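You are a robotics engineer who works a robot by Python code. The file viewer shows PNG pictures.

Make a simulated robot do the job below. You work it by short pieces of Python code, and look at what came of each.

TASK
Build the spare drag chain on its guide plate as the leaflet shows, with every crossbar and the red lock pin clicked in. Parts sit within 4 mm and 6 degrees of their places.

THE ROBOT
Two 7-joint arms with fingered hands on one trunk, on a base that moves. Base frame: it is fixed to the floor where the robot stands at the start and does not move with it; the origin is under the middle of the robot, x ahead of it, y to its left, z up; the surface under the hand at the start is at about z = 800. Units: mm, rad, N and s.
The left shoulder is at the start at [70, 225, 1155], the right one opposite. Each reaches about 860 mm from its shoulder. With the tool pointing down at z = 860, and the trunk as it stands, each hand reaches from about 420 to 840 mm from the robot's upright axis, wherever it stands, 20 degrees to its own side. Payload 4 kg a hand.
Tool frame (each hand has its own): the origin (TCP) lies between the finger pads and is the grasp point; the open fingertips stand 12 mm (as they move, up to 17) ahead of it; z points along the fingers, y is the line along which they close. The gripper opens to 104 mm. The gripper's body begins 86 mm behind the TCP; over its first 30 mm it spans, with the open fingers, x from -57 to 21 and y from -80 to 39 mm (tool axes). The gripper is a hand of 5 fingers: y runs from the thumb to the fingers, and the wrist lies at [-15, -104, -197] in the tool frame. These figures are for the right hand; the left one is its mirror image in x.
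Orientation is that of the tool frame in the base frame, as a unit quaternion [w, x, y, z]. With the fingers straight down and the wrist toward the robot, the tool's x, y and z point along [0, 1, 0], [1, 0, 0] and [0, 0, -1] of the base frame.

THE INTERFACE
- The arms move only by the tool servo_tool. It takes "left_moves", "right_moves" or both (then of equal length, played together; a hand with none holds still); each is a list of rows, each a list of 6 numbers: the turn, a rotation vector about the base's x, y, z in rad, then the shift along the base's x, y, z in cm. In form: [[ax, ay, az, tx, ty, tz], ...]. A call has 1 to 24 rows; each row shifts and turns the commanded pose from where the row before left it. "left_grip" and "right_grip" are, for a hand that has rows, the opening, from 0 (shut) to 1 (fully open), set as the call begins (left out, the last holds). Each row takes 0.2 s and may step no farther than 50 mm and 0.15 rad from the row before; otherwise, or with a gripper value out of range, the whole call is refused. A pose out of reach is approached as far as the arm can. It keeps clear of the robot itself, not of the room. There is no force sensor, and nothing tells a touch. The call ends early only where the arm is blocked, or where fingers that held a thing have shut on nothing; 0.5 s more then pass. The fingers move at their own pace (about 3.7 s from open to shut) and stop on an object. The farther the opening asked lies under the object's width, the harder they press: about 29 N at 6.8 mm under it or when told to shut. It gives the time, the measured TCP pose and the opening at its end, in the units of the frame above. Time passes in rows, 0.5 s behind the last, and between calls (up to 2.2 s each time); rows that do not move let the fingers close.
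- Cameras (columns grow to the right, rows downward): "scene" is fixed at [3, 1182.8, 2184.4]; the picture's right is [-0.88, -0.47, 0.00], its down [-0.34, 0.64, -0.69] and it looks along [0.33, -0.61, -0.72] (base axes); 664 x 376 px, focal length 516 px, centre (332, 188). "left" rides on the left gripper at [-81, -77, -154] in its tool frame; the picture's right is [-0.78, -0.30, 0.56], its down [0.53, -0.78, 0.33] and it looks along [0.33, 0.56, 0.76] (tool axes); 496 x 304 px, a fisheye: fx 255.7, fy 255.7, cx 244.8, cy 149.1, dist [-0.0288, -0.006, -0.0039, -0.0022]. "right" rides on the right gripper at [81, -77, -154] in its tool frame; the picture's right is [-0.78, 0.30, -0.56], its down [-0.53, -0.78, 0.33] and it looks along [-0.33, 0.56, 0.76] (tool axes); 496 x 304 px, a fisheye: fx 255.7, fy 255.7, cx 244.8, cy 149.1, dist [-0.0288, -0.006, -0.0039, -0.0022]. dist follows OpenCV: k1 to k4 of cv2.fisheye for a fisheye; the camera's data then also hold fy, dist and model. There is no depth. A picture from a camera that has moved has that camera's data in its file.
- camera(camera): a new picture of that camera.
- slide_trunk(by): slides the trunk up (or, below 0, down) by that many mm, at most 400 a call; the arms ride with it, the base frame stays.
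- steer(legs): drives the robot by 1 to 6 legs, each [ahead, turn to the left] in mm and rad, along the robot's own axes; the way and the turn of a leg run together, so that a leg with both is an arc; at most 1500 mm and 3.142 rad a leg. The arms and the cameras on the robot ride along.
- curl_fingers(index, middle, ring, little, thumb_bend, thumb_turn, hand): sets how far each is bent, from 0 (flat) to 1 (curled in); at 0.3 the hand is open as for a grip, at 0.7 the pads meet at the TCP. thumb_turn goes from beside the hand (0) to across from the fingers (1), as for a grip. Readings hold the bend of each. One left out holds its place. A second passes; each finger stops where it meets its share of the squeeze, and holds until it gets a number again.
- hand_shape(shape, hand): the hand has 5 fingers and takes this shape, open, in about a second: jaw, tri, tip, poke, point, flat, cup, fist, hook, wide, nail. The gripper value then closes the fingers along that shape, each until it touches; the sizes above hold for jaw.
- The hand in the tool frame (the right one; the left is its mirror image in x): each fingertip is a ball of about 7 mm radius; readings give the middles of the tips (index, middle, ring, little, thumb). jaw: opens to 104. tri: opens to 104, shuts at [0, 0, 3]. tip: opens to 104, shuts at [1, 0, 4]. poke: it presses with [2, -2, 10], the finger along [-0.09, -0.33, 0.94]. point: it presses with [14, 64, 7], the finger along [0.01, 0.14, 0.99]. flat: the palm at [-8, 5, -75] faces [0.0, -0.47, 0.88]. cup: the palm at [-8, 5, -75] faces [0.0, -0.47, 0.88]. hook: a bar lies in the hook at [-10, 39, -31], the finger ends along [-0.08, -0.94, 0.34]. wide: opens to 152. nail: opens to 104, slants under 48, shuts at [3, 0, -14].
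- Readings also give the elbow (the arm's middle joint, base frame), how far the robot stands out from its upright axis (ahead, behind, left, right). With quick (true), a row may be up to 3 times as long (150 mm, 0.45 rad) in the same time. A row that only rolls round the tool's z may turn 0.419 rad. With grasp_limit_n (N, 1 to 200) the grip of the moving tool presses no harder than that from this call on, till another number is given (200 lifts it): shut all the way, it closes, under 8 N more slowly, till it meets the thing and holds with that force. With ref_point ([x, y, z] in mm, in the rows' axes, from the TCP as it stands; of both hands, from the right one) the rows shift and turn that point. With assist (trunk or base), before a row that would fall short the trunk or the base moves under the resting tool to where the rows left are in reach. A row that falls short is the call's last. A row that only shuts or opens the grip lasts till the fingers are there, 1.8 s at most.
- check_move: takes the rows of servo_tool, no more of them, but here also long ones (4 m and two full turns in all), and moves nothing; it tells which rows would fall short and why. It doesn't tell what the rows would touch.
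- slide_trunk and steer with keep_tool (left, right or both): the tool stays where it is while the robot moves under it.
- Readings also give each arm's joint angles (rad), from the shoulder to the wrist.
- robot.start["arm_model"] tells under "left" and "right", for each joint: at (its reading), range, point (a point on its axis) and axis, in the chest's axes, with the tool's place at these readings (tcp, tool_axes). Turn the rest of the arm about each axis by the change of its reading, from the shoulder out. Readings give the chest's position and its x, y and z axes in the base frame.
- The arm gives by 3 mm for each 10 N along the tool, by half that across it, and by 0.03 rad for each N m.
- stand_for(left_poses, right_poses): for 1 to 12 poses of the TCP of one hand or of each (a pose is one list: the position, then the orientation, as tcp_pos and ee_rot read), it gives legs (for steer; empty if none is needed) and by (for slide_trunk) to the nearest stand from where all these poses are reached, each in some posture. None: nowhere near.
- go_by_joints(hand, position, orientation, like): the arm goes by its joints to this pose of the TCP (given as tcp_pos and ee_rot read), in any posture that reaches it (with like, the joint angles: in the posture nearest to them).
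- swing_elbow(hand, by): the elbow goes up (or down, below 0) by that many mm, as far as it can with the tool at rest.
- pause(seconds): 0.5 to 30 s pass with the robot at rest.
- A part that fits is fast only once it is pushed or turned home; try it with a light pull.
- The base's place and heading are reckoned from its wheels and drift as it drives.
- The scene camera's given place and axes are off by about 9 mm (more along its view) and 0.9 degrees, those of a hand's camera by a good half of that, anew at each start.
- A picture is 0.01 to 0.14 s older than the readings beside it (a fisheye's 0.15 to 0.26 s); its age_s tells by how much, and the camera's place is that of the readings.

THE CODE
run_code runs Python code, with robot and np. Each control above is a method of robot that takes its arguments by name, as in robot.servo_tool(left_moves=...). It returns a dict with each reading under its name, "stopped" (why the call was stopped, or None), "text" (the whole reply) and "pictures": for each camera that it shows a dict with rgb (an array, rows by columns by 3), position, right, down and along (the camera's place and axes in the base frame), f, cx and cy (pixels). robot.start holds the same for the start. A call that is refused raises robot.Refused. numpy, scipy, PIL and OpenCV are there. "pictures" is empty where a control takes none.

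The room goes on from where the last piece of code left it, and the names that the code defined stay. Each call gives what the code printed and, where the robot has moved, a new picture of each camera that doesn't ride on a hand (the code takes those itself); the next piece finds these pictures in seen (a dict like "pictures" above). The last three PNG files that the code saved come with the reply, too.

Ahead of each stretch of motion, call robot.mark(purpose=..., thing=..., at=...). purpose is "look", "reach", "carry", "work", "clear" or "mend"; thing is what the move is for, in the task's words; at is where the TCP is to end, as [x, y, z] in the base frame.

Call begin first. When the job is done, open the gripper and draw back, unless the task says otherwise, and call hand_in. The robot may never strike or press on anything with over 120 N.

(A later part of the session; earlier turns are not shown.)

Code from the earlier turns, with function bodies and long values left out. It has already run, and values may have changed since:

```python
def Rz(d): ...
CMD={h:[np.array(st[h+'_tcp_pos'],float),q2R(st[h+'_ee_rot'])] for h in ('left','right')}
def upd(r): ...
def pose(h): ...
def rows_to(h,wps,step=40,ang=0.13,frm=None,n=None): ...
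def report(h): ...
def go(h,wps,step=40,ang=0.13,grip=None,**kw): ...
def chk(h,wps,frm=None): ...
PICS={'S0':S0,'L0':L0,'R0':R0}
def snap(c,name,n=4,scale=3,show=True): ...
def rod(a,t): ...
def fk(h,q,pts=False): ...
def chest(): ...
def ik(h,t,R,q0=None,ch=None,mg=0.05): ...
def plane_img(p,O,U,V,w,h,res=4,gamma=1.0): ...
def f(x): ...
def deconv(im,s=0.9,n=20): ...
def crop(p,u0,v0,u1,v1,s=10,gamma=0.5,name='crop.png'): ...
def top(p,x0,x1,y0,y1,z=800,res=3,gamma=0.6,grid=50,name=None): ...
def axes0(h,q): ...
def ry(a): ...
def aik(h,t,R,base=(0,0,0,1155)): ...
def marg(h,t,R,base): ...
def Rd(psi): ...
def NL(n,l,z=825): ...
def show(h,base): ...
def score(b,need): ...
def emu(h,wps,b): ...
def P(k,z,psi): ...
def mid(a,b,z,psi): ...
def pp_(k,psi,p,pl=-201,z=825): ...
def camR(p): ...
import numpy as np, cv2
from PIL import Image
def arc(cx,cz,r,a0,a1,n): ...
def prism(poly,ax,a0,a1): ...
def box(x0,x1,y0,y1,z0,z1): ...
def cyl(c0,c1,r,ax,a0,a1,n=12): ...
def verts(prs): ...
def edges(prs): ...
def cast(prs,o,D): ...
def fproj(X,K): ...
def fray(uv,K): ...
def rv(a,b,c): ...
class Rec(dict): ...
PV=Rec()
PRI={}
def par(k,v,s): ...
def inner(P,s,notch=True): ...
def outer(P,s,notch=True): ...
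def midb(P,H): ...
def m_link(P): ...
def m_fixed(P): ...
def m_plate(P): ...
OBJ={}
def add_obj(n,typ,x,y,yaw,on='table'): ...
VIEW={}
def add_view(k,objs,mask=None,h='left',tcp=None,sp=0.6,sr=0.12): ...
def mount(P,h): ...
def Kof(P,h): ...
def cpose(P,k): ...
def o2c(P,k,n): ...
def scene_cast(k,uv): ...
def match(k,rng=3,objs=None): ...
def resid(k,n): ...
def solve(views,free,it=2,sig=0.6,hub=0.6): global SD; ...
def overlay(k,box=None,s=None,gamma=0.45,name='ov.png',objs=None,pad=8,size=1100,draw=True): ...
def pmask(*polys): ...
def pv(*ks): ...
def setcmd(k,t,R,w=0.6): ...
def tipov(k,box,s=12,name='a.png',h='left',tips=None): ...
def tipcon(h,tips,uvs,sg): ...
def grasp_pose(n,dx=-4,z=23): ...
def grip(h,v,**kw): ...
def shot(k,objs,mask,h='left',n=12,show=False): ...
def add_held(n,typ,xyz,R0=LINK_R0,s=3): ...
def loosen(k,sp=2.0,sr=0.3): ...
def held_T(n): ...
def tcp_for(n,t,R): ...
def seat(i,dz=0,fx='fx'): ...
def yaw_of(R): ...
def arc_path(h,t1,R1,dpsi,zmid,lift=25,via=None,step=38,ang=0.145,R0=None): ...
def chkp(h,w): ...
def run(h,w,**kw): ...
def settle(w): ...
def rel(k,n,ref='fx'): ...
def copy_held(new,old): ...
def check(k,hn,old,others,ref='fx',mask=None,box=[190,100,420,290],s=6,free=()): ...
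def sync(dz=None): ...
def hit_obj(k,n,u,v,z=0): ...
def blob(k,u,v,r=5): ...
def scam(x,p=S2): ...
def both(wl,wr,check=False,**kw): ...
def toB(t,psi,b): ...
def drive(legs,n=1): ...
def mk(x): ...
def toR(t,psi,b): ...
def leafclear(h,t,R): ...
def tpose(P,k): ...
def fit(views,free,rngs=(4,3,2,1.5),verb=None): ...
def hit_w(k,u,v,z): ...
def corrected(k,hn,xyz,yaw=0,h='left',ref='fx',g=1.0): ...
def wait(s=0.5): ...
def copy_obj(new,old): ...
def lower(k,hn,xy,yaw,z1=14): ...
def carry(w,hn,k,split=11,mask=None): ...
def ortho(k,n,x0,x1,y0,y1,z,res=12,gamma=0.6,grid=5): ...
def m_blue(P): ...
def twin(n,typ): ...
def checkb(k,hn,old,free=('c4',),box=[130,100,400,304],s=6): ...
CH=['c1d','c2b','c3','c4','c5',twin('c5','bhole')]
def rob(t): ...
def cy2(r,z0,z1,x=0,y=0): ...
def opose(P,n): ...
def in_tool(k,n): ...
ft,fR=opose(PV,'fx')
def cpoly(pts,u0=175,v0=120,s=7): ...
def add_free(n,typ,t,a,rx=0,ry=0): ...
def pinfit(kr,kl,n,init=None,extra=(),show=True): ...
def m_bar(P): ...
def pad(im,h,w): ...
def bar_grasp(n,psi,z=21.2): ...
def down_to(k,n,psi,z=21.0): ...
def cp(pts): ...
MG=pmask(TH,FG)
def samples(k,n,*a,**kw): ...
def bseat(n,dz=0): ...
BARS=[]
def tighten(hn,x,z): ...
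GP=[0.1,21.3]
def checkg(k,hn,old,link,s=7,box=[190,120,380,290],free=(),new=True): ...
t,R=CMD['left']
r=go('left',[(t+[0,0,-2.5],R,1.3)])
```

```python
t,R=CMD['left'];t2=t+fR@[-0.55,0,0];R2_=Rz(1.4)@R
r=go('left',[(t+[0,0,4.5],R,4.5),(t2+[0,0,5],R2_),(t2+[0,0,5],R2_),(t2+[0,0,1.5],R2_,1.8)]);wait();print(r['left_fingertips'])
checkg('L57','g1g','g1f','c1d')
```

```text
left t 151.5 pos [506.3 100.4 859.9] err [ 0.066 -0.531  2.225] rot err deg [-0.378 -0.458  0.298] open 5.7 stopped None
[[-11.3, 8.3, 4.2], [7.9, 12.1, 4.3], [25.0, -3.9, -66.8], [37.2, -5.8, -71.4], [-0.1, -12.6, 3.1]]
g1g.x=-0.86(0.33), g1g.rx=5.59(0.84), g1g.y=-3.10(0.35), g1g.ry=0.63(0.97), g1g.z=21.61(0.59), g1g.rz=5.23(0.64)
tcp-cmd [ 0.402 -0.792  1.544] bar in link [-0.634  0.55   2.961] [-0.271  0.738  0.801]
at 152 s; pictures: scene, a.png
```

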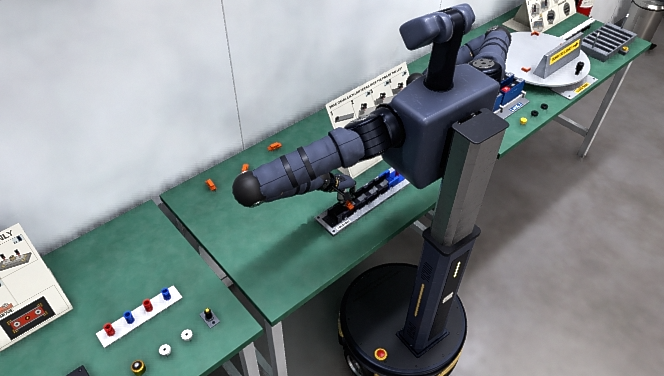

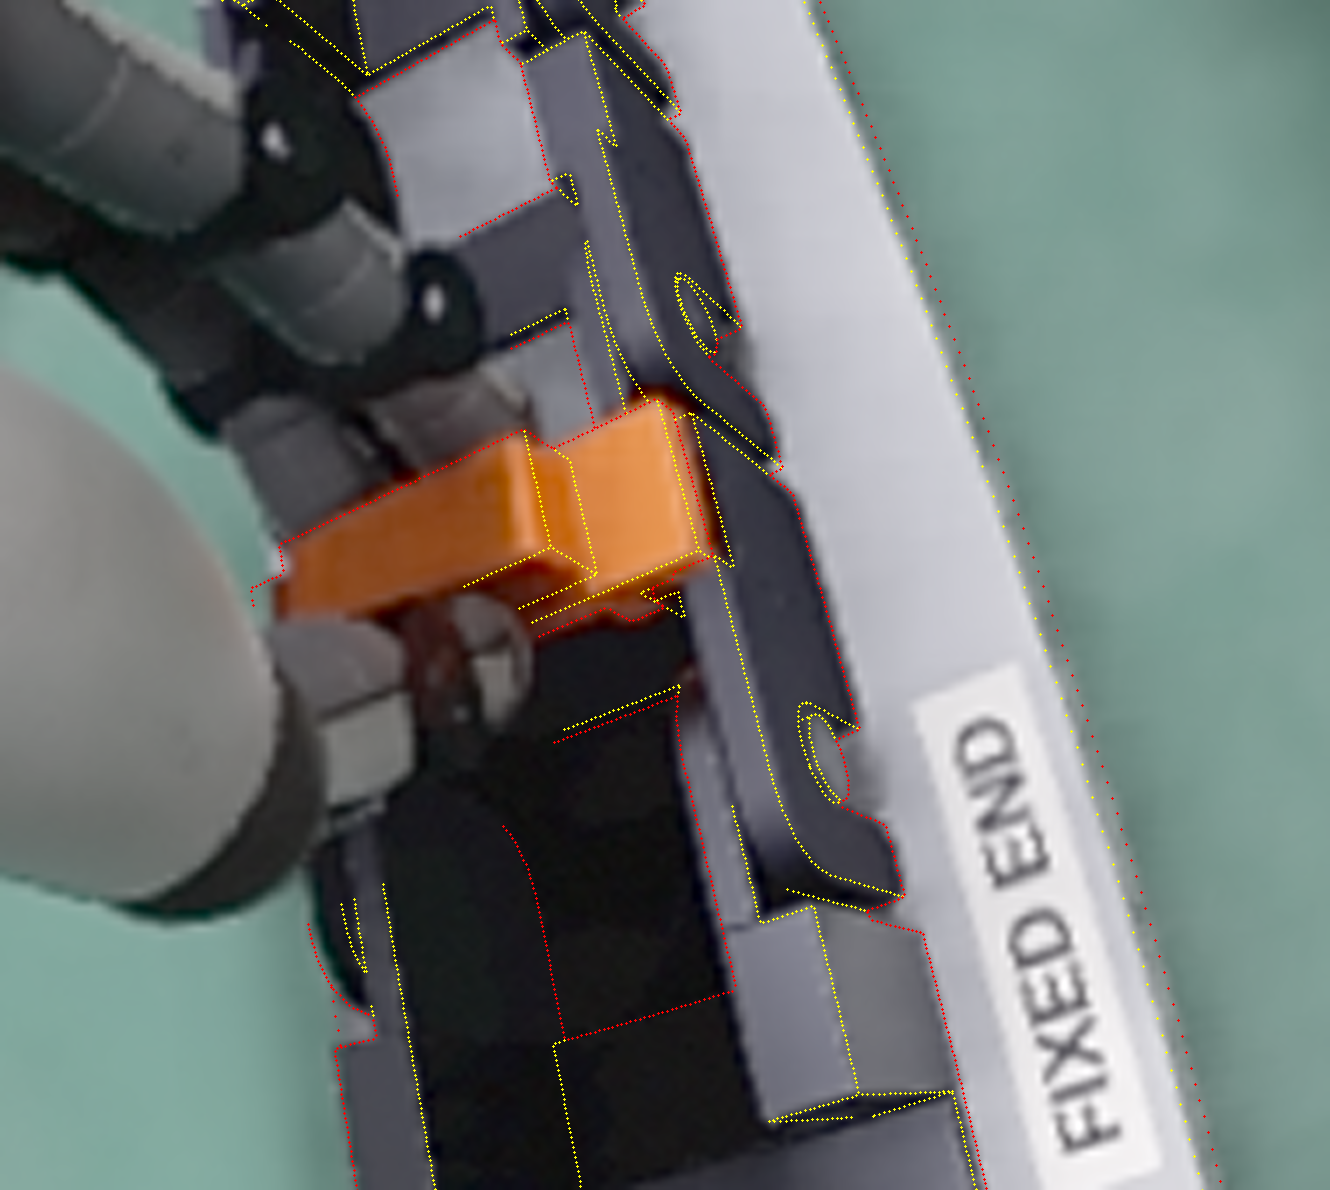

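```python
t,R=CMD['left']
r=go('left',[(t+[0,0,-4.5],R,1.5)]);wait();print(r['left_fingertips'])
checkg('L58','g1h','g1g','c1d')
Image.fromarray(np.hstack([crop(PICS[k],215,155,310,225,7,0.45,None) for k in ('L56','L57','L58')])).save('b.png')
```

```text
left t 152.9 pos [506.2 100.  859.4] err [-0.034 -0.931  6.225] rot err deg [-0.393 -0.571  0.302] open 5.8 stopped None
[[-11.3, 8.3, 4.2], [10.1, 11.1, 4.6], [25.0, -3.9, -66.8], [37.2, -5.8, -71.4], [0.0, -13.8, 2.6]]
g1h.x=-0.83(0.32), g1h.rx=6.48(0.90), g1h.y=-3.35(0.37), g1h.ry=-0.06(0.89), g1h.z=21.56(0.55), g1h.rz=5.09(0.63)
tcp-cmd [ 0.198 -1.144  5.456] bar in link [-0.422  0.544  2.391] [-0.874  1.419  0.896]
at 153 s; pictures: scene, a.png, b.png
```

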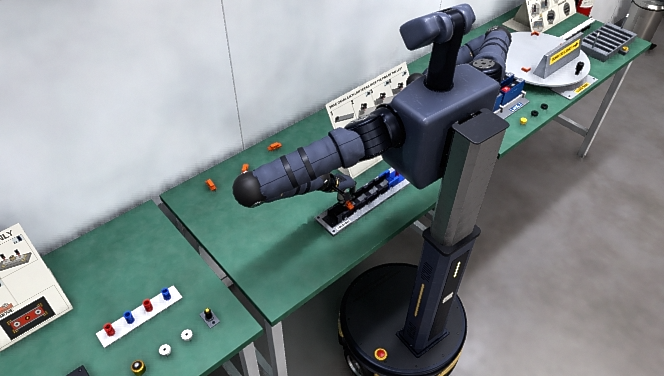

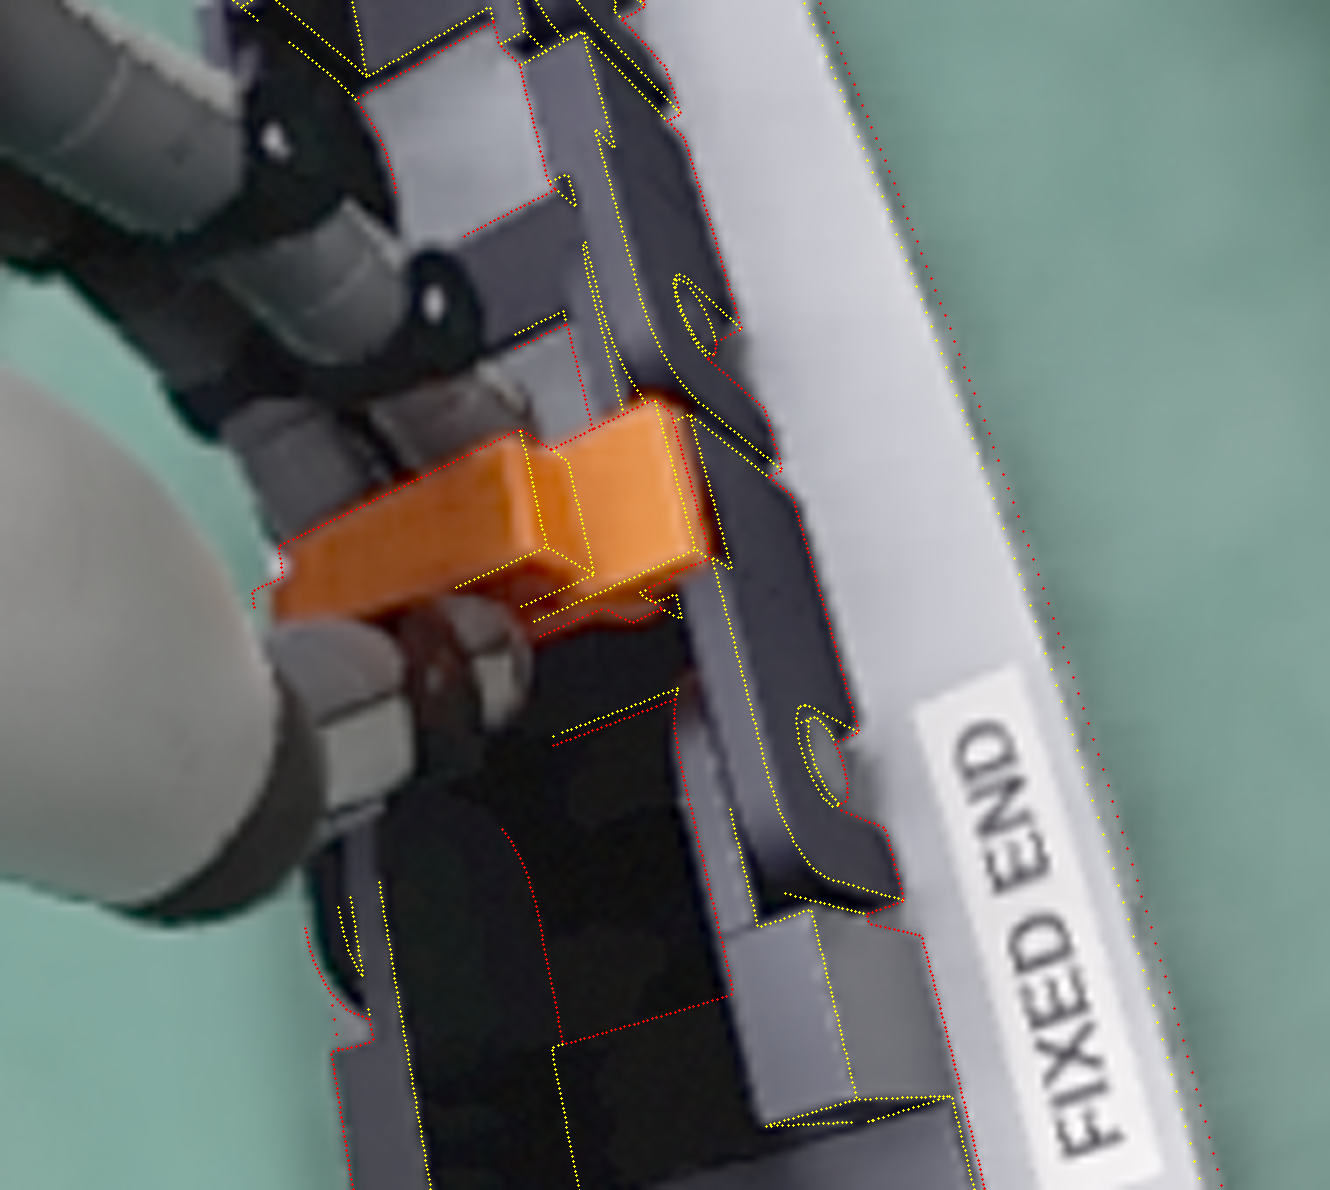

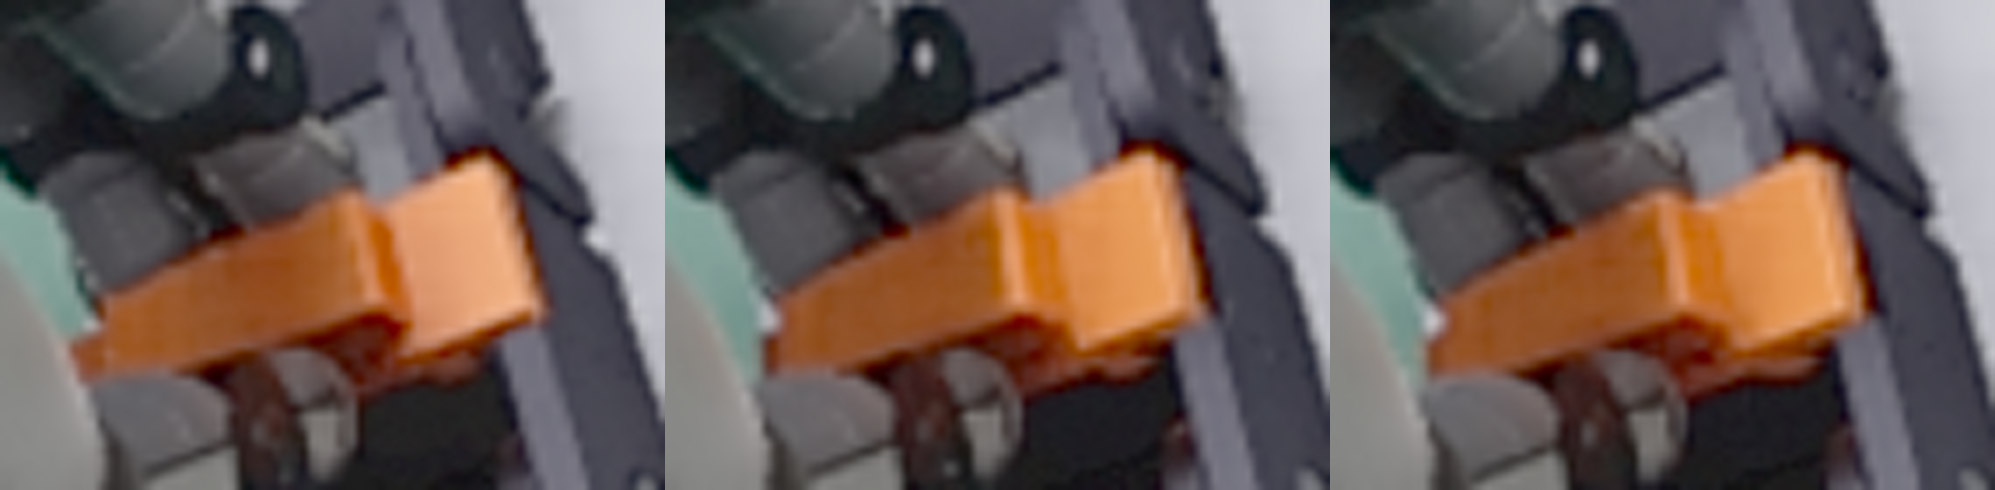

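```python
def refit(k,hn,link,ry0=None,zs=0.5):
    PRI[hn+'.ry']=(0.,10);PRI[hn+'.x']=(0.,2);PRI[hn+'.z']=(GP[1],zs)
    if ry0 is not None: PV[hn+'.x']+=np.radians(ry0-PV[hn+'.ry'])*17;PV[hn+'.ry']=ry0
    fit([k],lambda q:q.split('.')[0] in(k,hn),(3,2,1.5,1.5,1.5),verb=[])
    d,a=rel(k,hn,link);Rr=rv(*a);e=[d+Rr@[0,y,PV['cz0']]-[0,0,PV['Hb']] for y in (-23,23)]
    print(k,'in hand',np.array([PV[hn+'.'+c] for c in ('x','y','z','rx','ry','rz')]),'ang',a,'near',e[0],'far',e[1],'res',round(float(np.mean(np.abs(resid(k,hn)))),2))
for k,hn,r0 in (('L52','g1b',None),('L54','g1d',None),('L55','g1e',4),('L56','g1f',5),('L57','g1g',-4),('L58','g1h',-5)): refit(k,hn,'c1d',r0)
Image.fromarray(np.vstack([np.hstack([overlay(k,[218,165,305,220],11,0.45,None,draw=d) for k in ('L56','L58')]) for d in (False,True)])).save('b.png')
pv('a','no','ni','Hb','Ho','Hi','y0','cw')
```

```text
L52 in hand [ 0.148 -2.581 21.403  4.737  1.545  3.847] ang [0.196 3.933 2.784] near [  1.099 -21.519  23.501] far [-1.128 24.427 23.734] res 0.39
L54 in hand [-1.212 -2.729 21.162  4.902 -0.64   5.569] ang [-1.417  0.129 -1.141] near [ -0.54  -24.109  11.26 ] far [ 0.375 21.868 10.121] res 0.42
L55 in hand [-0.337 -2.694 21.195  4.682  2.42   4.548] ang [ 1.615 -0.199 -0.063] near [ -0.114 -23.173   4.789] far [-0.065 22.809  6.085] res 0.39
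L56 in hand [-0.324 -3.116 21.386  4.382  3.258  5.068] ang [ 2.592 -0.565 -0.538] near [ -0.036 -23.588   3.519] far [ 0.386 22.363  5.601] res 0.41
L57 in hand [-2.784 -3.439 21.184  5.788 -4.339  7.746] ang [-5.122  0.652 -1.93 ] near [ -1.461 -23.546   5.409] far [ 0.062 22.245  1.295] res 0.4
L58 in hand [-2.624 -3.503 21.156  5.992 -4.614  7.653] ang [-5.261  0.693 -1.863] near [ -1.017 -23.383   4.889] far [ 0.45  22.399  0.663] res 0.38
a=9.43(0.00), y0=18.06(0.00), Hb=29.33(0.00), Ho=34.41(0.00), Hi=34.24(0.00), ni=9.67(0.00), no=9.46(0.00), cw=9.04(0.00)
at 153 s; pictures: b.png
```

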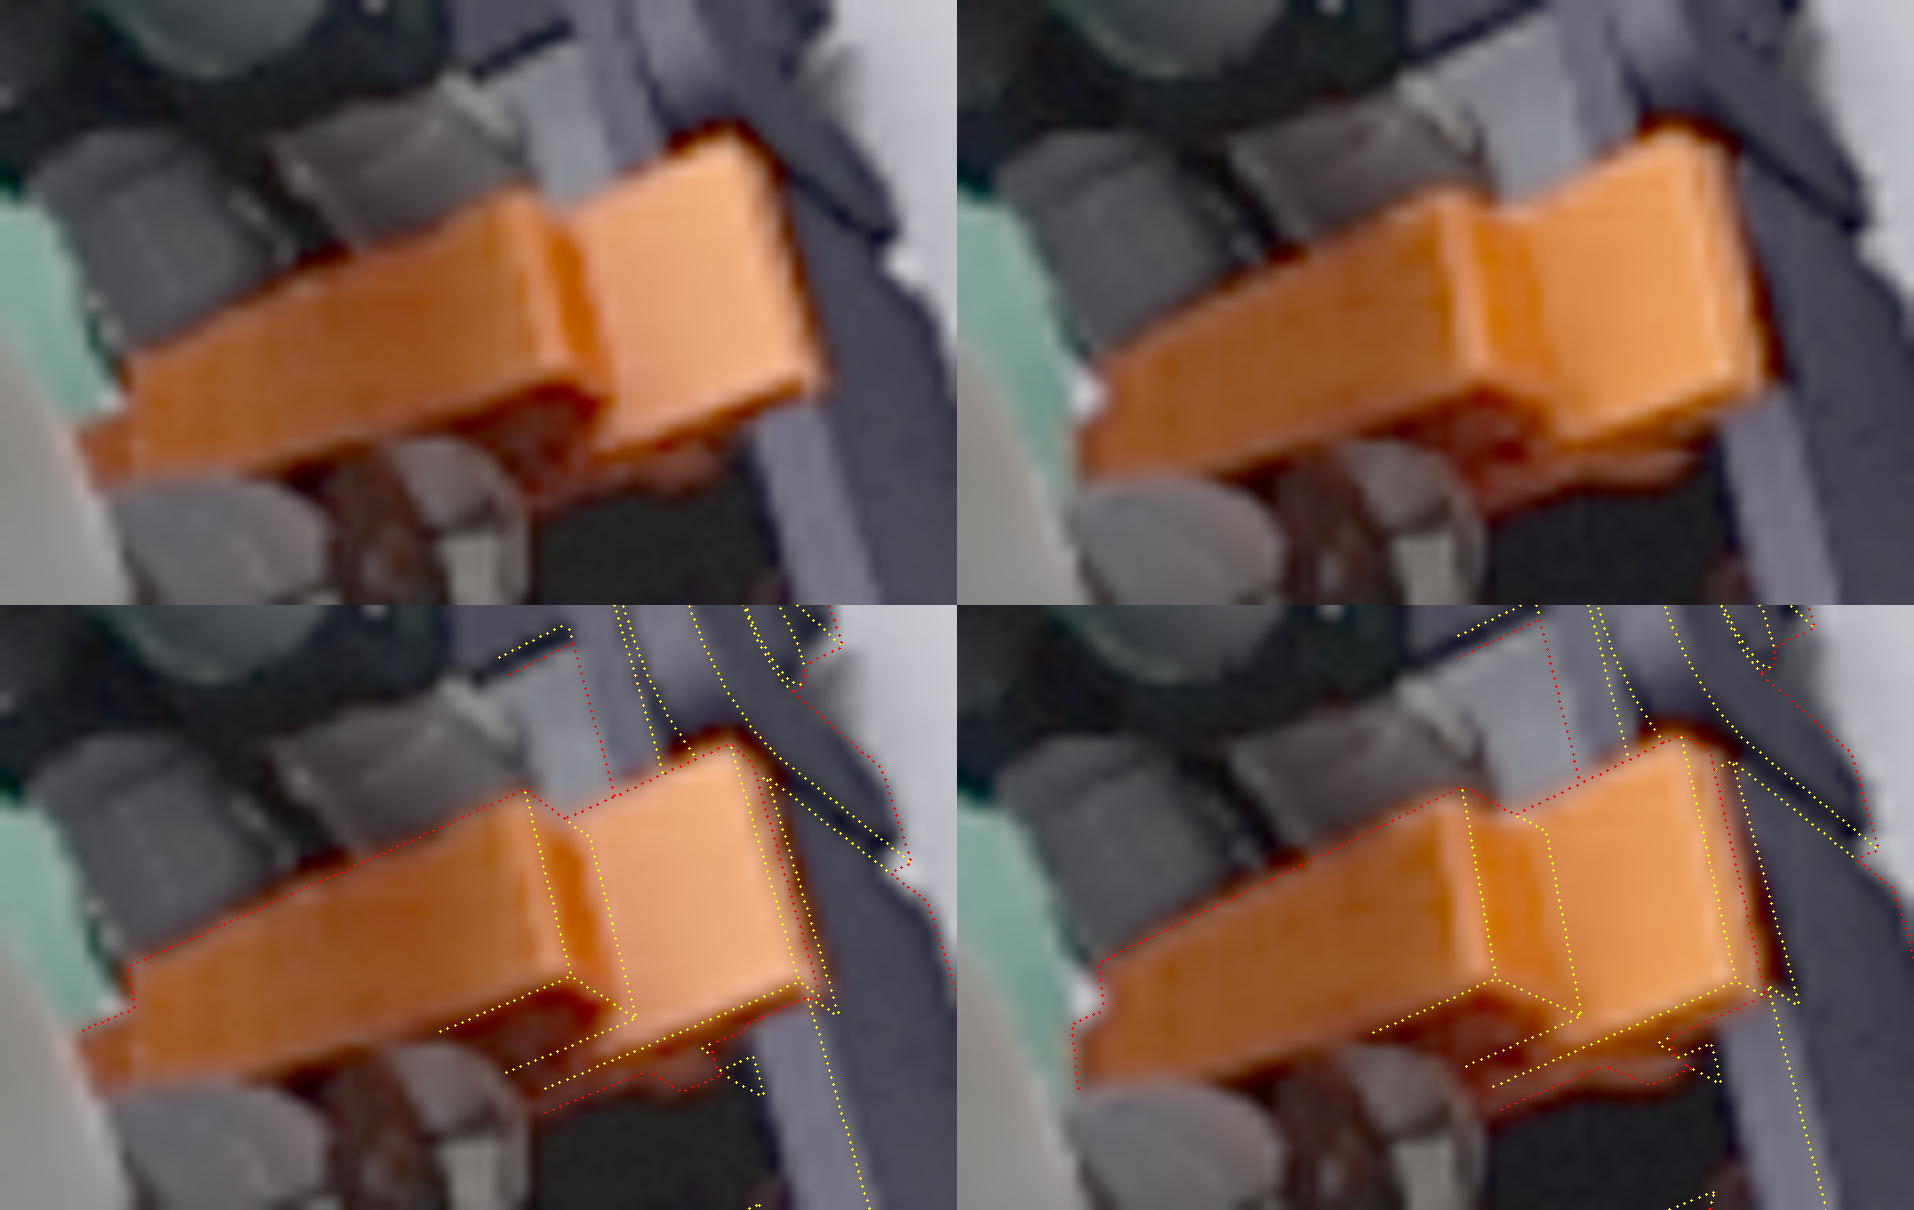

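```python
def checkg(k,hn,old,link,ry0=None,show=True):
    copy_held(hn,old);shot(k,['fx','pl']+CH+['pH']+BARS+[hn],MG);loosen(k,3,0.5);tighten(hn,*GP);PRI[hn+'.ry']=(PV[hn+'.ry'],3);PRI[hn+'.x']=(PV[hn+'.x'],1)
    fit([k],lambda q:q.split('.')[0] in(k,hn),(5,4,3),verb=[])
    refit(k,hn,link,ry0);print('tcp-cmd',tpose(PV,k)[0]-VIEW[k]['cmd'][0],'link res',round(float(np.mean(np.abs(resid(k,link)))),2))
    if show: Image.fromarray(np.hstack([overlay(k,[215,155,320,235],8,0.45,None,draw=d) for d in (False,True)])).save('a.png')
t,R=CMD['left'];t1=t+[0,0,3.8]
r=go('left',[(t1,R,3.8)]+[(t1+fR@[1.0*s,0.1*s,0],Rz(1.0*s)@R) for s in (1/3,2/3,1)]);wait();print(r['left_fingertips'])
checkg('L59','g1i','g1h','c1d')
```

```text
left t 154.4 pos [505.6  98.9 860.2] err [-0.372 -1.061  3.225] rot err deg [-0.031 -0.59  -0.008] open 5.4 stopped None
[[-12.0, 7.2, 4.2], [7.8, 10.7, 2.9], [25.0, -3.9, -66.8], [37.2, -5.8, -71.4], [-1.2, -13.8, 2.9]]
L59 in hand [-3.485 -3.794 21.244  5.707 -4.245  7.976] ang [-4.841  0.65  -1.577] near [ -1.04  -24.175   5.183] far [ 0.202 21.644  1.294] res 0.41
tcp-cmd [ 0.571 -0.371  2.205] link res 0.83
at 155 s; pictures: scene, a.png
```

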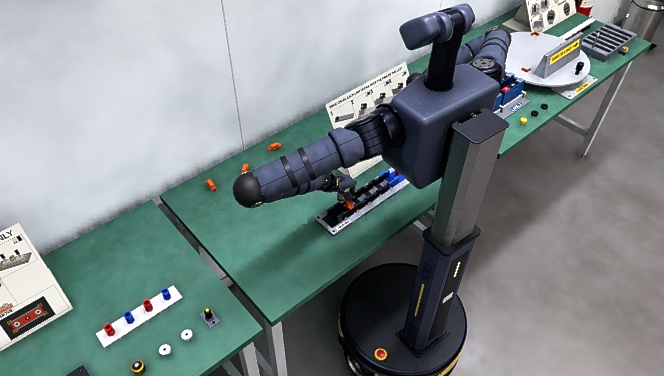

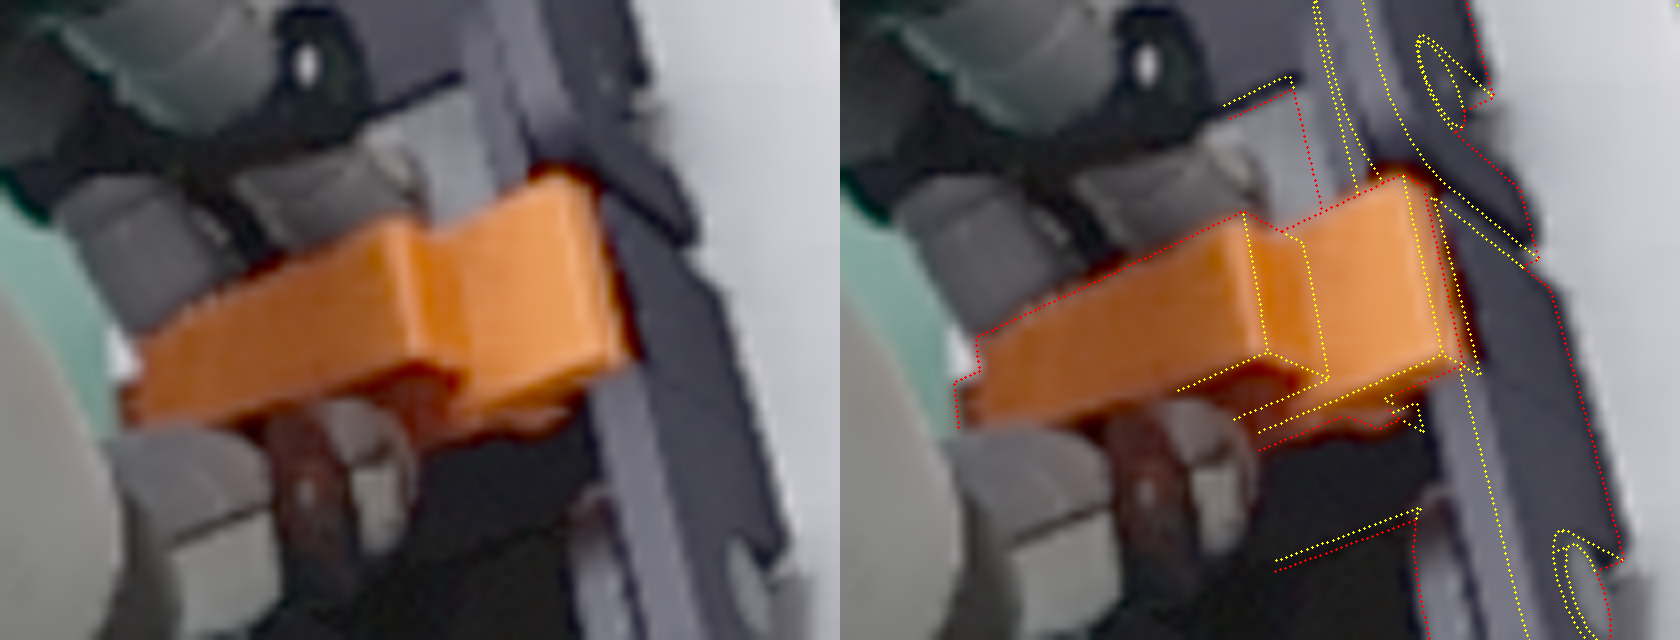

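```python
checkg('L60','g1j','g1i','c1d')
print({k:round(v,2) for k,v in PV.items() if '.' not in k})
im=crop(PICS['L60'],150,110,400,290,5,0.5,'b.png')
```

```text
L60 in hand [-3.491 -3.832 21.225  5.796 -4.274  7.917] ang [-4.886  0.735 -1.52 ] near [ -1.041 -24.178   5.219] far [ 0.152 21.638  1.294] res 0.4
tcp-cmd [ 0.573 -0.371  2.207] link res 0.87
{'a': np.float64(9.43), 'y0': np.float64(18.06), 'y1': np.float64(27.37), 'ti': np.float64(3.86), 'to': np.float64(4.68), 'Hb': np.float64(29.33), 'Ho': np.float64(34.41), 'Hi': np.float64(34.24), 'zi': np.float64(0.09), 'zo': np.float64(0.16), 'xi': np.float64(39.61), 'xo': np.float64(42.53), 'ri': np.float64(11.44), 'ro': np.float64(9.42), 'sw': np.float64(5.92), 'st': np.float64(16.67), 'xs': np.float64(27.82), 'xp': np.float64(27.92), 'zp': np.float64(16.89), 'rp': np.float64(4.98), 'yp': np.float64(27.27), 'tf': np.float64(3.15), 'ni': np.float64(9.67), 'no': np.float64(9.46), 'fH': np.float64(34.19), 'fL': np.float64(35.99), 'ft': np.float64(4.05), 'pw': np.float64(49.8), 'px0': np.float64(49.79), 'px1': np.float64(348.87), 'pt': np.float64(13.8), 'sx0': np.float64(39.94), 'sx1': np.float64(339.66), 'sy': np.float64(39.95), 'sr': np.float64(4.48), 'sh': np.float64(1.83), 'bL': np.float64(49.56), 'bh': np.float64(29.92), 'bhr': np.float64(4.39), 'bt': np.float64(5.27), 'bH': np.float64(34.32), 'cl': np.float64(27.09), 'cw': np.float64(9.04), 'cz0': np.float64(8.28), 'cz1': np.float64(12.03), 'crl': np.float64(15.77), 'crw': np.float64(6.88), 'crz': np.float64(21.68), 'cpl': np.float64(17.43), 'cpw': np.float64(7.93), 'zt': np.float64(799.63), 'left_mx': np.float64(4.02), 'left_rx': np.float64(-0.84), 'left_my': np.float64(0.27), 'left_ry': np.float64(-0.96), 'left_mz': np.float64(2.64), 'left_rz': np.float64(-0.24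), 'left_f': np.float64(255.54), 'left_cx': np.float64(244.71), 'left_cy': np.float64(149.5), 'left_k': np.float64(-0.0), 'right_mx': np.float64(2.52), 'right_rx': np.float64(0.19), 'right_my': np.float64(5.63), 'right_ry': np.float64(0.06), 'right_mz': np.float64(-3.24), 'right_rz': np.float64(-0.62), 'right_f': np.float64(255.62), 'right_cx': np.float64(244.84), 'right_cy': np.float64(149.31), 'right_k': np.float64(0.0), 'ba': np.float64(8.97), 'bx0': np.float64(9.24), 'bw': np.float64(27.29), 'ph': np.float64(308.87), 'phr': np.float64(3.9), 'qr': np.float64(7.23), 'qR': np.float64(10.34), 'qh': np.float64(36.98), 'qH': np.float64(46.74), 'qs': np.float64(3.66), 'qL': np.float64(15.32), 'kl': np.float64(29.05), 'kw': np.float64(15.9), 'kt': np.float64(4.47), 'kr': np.float64(13.12), 'kh': np.float64(18.35), 'ks': np.float64(21.5), 'cpi': np.float64(13.31)}
at 155 s; pictures: a.png, b.png
```

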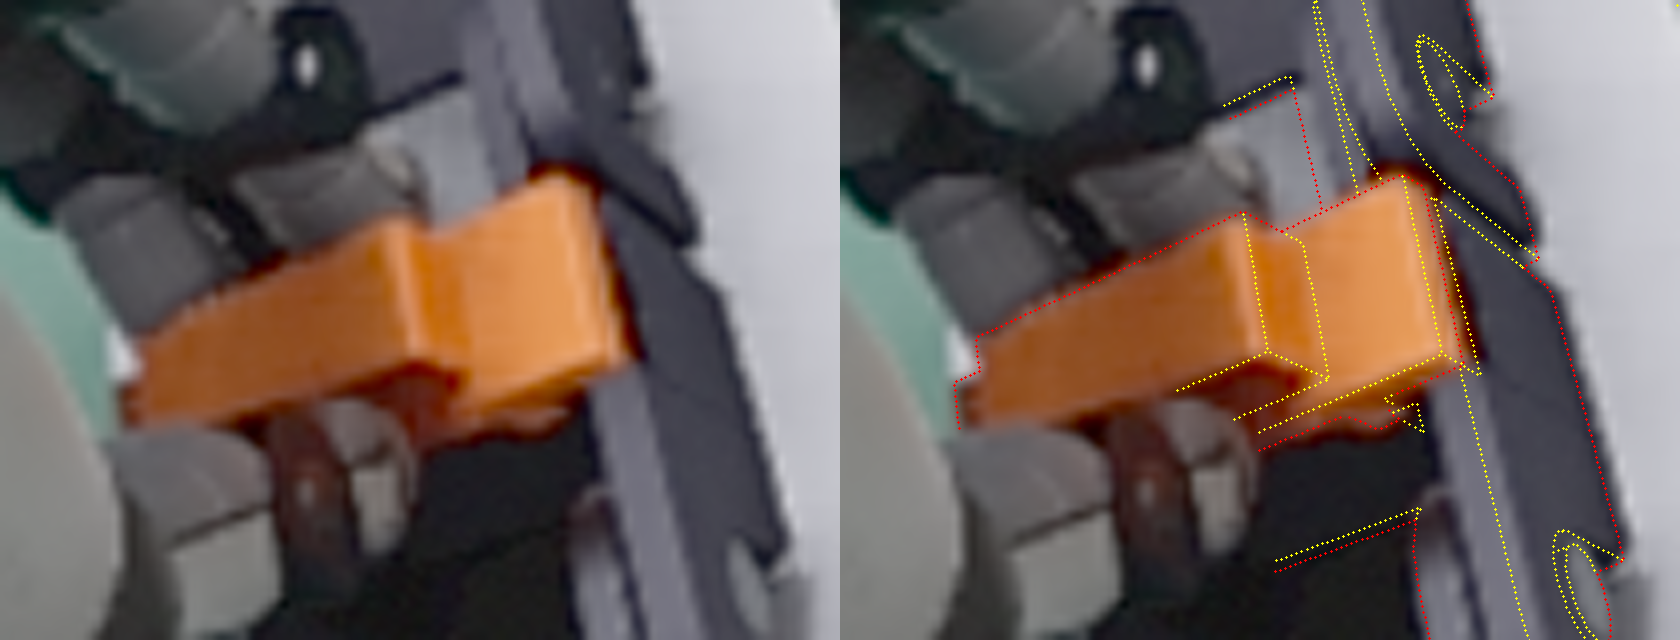

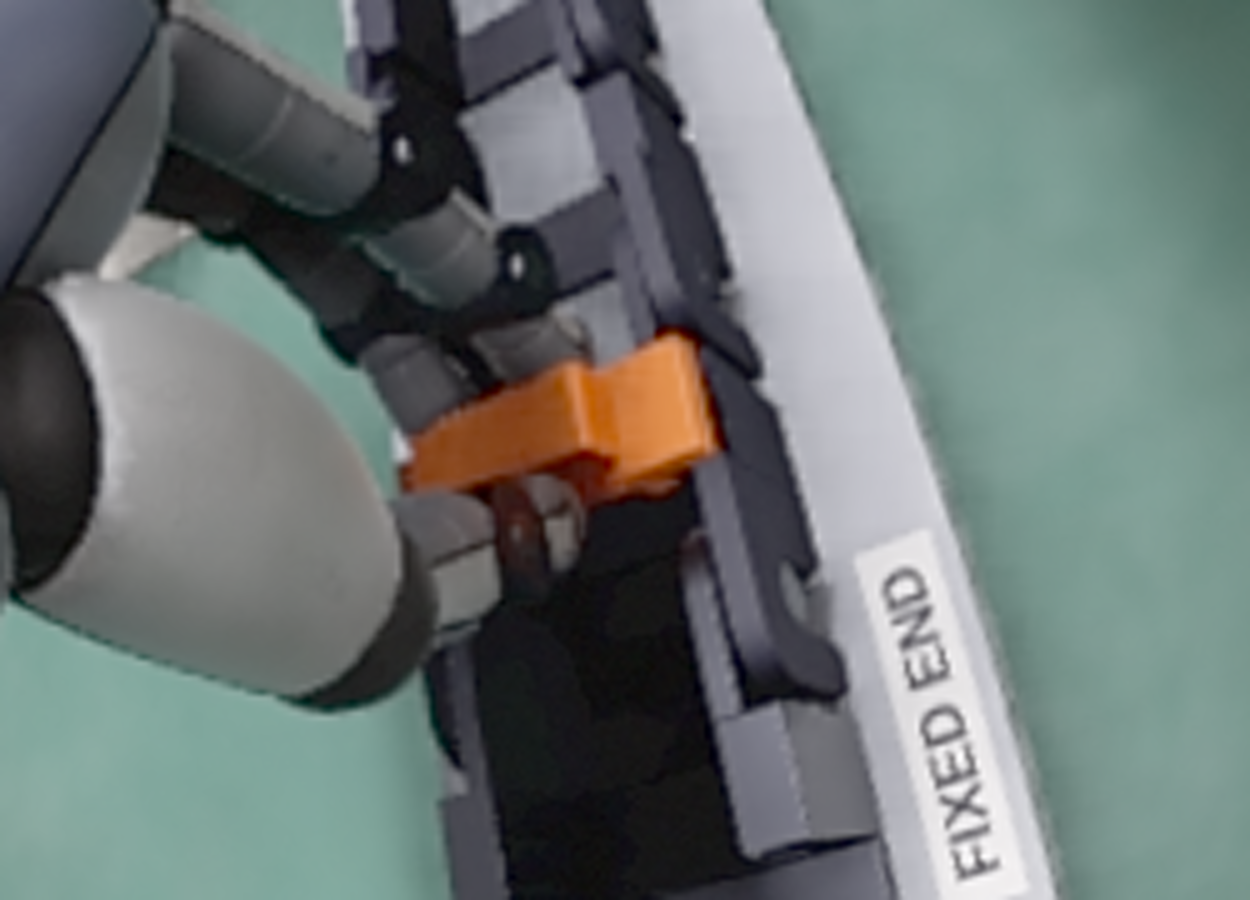

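```python
for n,o in (('c1f','c1d'),('c2f','c2b')):
    t,R=opose(PV,o);add_free(n,OBJ[o]['typ'],t,PV[o+'.a'])
PICS['L60f']=PICS['L60']
add_view('L60f',['fx','pl','c1f','c2f']+CH[2:]+['pH','g1j'],MG,'left');setcmd('L60f',*CMD['left']);VIEW['L60f']['cmd']=VIEW['L60']['cmd'];loosen('L60f',3,0.5)
for c in ('dx','dy','dz','rx','ry','rz'): PV['L60f.'+c]=PV['L60.'+c]
fit(['L60f'],lambda q:q.split('.')[0] in('L60f','c1f','c2f'),(5,4,3,2,1.5,1.5))
for n in ('c1d','c1f','c2b','c2f'): print(n,rel('L60f',n))
print(rel('L60f','g1j','c1f'))
Image.fromarray(np.hstack([overlay('L60f',[215,110,335,290],6,0.45,None,draw=d) for d in (False,True)])).save('a.png')
```

```text
L60f {'fx': (198, 0.21), 'pl': (247, 0.19), 'c1f': (137, 0.19), 'c2f': (119, 0.18), 'c3': (197, 0.17), 'c4': (206, 0.21), 'c5': (157, 0.17), 'pH': (58, 0.23), 'g1j': (147, 0.32)}
c1d (array([56.576,  0.763,  0.   ]), array([-0.   ,  0.   , -0.122]))
c1f (array([56.047, -0.476, -0.537]), array([ 0.18, -0.55, -0.36]))
c2b (array([112.414,   0.374,   0.   ]), array([-0.  ,  0.  , -0.78]))
c2f (array([112.324,  -0.182,  -0.476]), array([0.088, 0.678, 0.527]))
(array([ 0.103, -0.748, 24.936]), array([-5.071,  1.279, -1.259]))
at 155 s; pictures: a.png
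```

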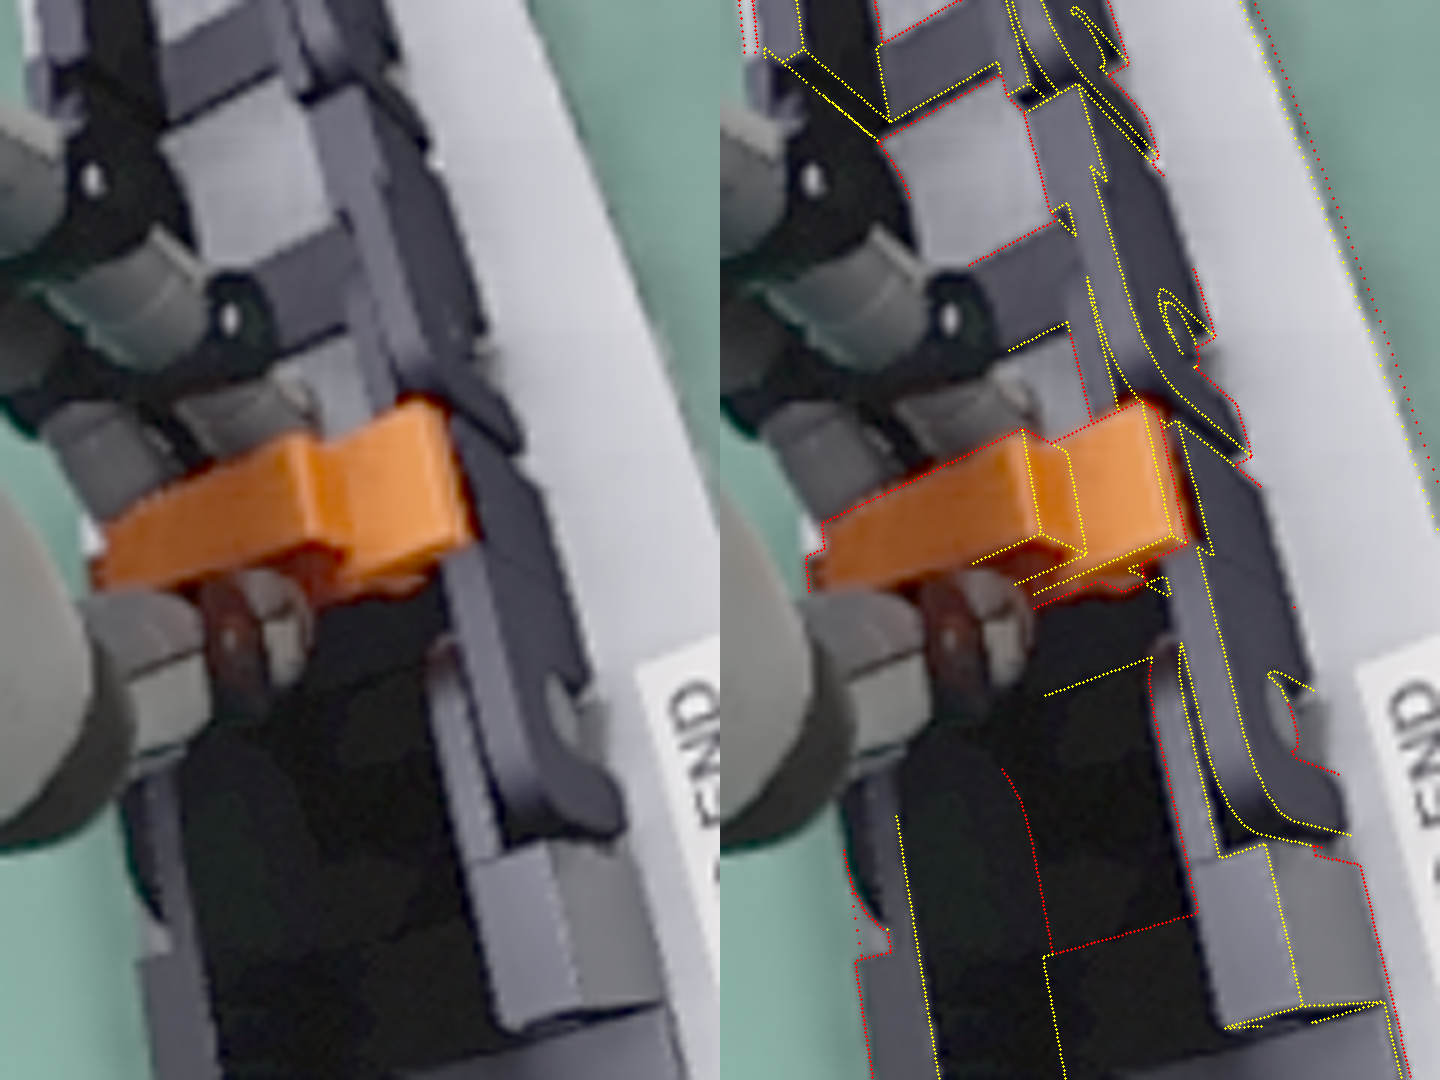

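```python
ks=[k for k in VIEW if k[0]=='L' and k[1:].isdigit() and int(k[1:])>=50]
print([(k,VIEW[k]['objs'][-1]) for k in ks])
for k in ks:
    hn=VIEW[k]['objs'][-1]
    if not hn.startswith('g1') or 'c1d' not in VIEW[k]['objs']: continue
    kk=k+'p';PICS[kk]=PICS[k];n1='c1_'+k;n2='c2_'+k;copy_obj(n1,'c1d');copy_obj(n2,'c2b')
    VIEW[kk]=dict(VIEW[k]);VIEW[kk]['objs']=[{'c1d':n1,'c2b':n2}.get(o,o) for o in VIEW[k]['objs']];VIEW[kk]['cor']={}
    for q in list(PV):
        if q.startswith(k+'.'): PV[kk+q[len(k):]]=PV[q];PRI[kk+q[len(k):]]=PRI[q]
    fit([kk],lambda q:q.split('.')[0] in(kk,n1,n2),(4,3,2,1.5,1.5),verb=[])
    d,a=rel(kk,hn,n1);Rr=rv(*a);e=[d+Rr@[0,y,PV['cz0']]-[0,0,PV['Hb']] for y in (-23,23)]
    print(k,'link1',rel(kk,n1)[0][:2],rel(kk,n1)[1][2].round(2),'link2',rel(kk,n2)[0][:2],'| ang',a,'near',e[0],'far',e[1],'defl',(tpose(PV,kk)[0]-VIEW[k]['cmd'][0]),'cmd',VIEW[k]['cmd'][0])
```

```text
[('L50', 'o3'), ('L51', 'g1'), ('L52', 'g1b'), ('L53', 'g1c'), ('L54', 'g1d'), ('L55', 'g1e'), ('L56', 'g1f'), ('L57', 'g1g'), ('L58', 'g1h'), ('L59', 'g1i'), ('L60', 'g1j')]
L52 link1 [56.149  0.795] 0.12 link2 [112.187   0.359] | ang [0.207 3.909 2.539] near [  1.323 -21.548  23.465] far [-0.707 24.406 23.7  ] defl [ 1.255 -0.89  -0.061] cmd [505.075 100.042 879.582]
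L53 link1 [56.514  0.792] -0.1 link2 [112.281   0.344] | ang [-0.589  0.491 -0.99 ] near [ -0.514 -25.484  10.726] far [ 0.279 20.507 10.25 ] defl [-0.573 -0.182 -0.168] cmd [504.071 101.432 866.675]
L54 link1 [56.157  0.773] 0.2 link2 [112.14    0.355] | ang [-1.413  0.109 -1.464] near [ -0.336 -24.116  11.203] far [ 0.838 21.855 10.067] defl [-0.699  0.035  0.737] cmd [505.758 100.523 865.675]
L55 link1 [56.172  0.468] 0.07 link2 [112.118   0.321] | ang [ 1.642 -0.22  -0.245] near [  0.132 -22.93    4.744] far [ 0.327 23.05   6.062] defl [-0.565  0.002  2.554] cmd [506.039 100.417 858.675]
L56 link1 [56.259  0.381] 0.07 link2 [112.179   0.322] | ang [ 2.606 -0.576 -0.712] near [  0.125 -23.3     3.527] far [ 0.686 22.649  5.621] defl [-1.134 -0.517  4.461] cmd [506.039 100.417 856.175]
L57 link1 [56.274 -0.075] -0.27 link2 [112.182   0.073] | ang [-5.09   0.673 -1.742] near [ -1.201 -22.897   5.535] far [ 0.172 22.9    1.447] defl [ 0.264 -0.614  1.676] cmd [506.234 100.931 857.675]
L58 link1 [56.292 -0.175] -0.4 link2 [112.269   0.049] | ang [-5.259  0.703 -1.544] near [ -0.752 -22.652   5.058] far [ 0.46  23.138  0.835] defl [ 0.044 -0.966  5.623] cmd [506.234 100.931 853.175]
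L59 link1 [56.038 -0.746] -0.33 link2 [112.141  -0.328] | ang [-4.932  0.661 -1.36 ] near [ -0.576 -22.781   5.395] far [ 0.492 23.036  1.434] defl [ 0.536 -0.194  2.375] cmd [505.972  99.961 856.975]
L60 link1 [56.025 -0.747] -0.34 link2 [112.152  -0.324] | ang [-4.968  0.753 -1.296] near [ -0.552 -22.788   5.438] far [ 0.46  23.027  1.447] defl [ 0.528 -0.201  2.388] cmd [505.972  99.961 856.975]
at 155 s; pictures: none, as the robot has not moved
```

```python
def lum(k,box,s=10,g=0.6):
    im=crop(PICS[k],*box,s,g,None);return im
box=[222,165,308,222]
ims=[lum(k,box,8) for k in ('L54','L55','L56','L57','L58','L60')]
Image.fromarray(np.vstack([np.hstack(ims[0:2]),np.hstack(ims[2:4]),np.hstack(ims[4:6])])).save('a.png')
def Y(k,box,s=24,lo=0,hi=160):
    p=PICS[k]['rgb'].astype(np.float32);y=p@[0.299,0.587,0.114];y=y[box[1]:box[3],box[0]:box[2]]
    y=cv2.resize(y,None,fx=s,fy=s,interpolation=cv2.INTER_LANCZOS4);return (np.clip((y-lo)/(hi-lo),0,1)**0.6*255).astype(np.uint8)
b=[275,168,308,218]
Image.fromarray(np.vstack([np.hstack([Y(k,b,14) for k in ('L54','L55','L56')]),np.hstack([Y(k,b,14) for k in ('L57','L58','L60')])])).save('b.png')
```

```text
at 155 s; pictures: a.png, b.png
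```

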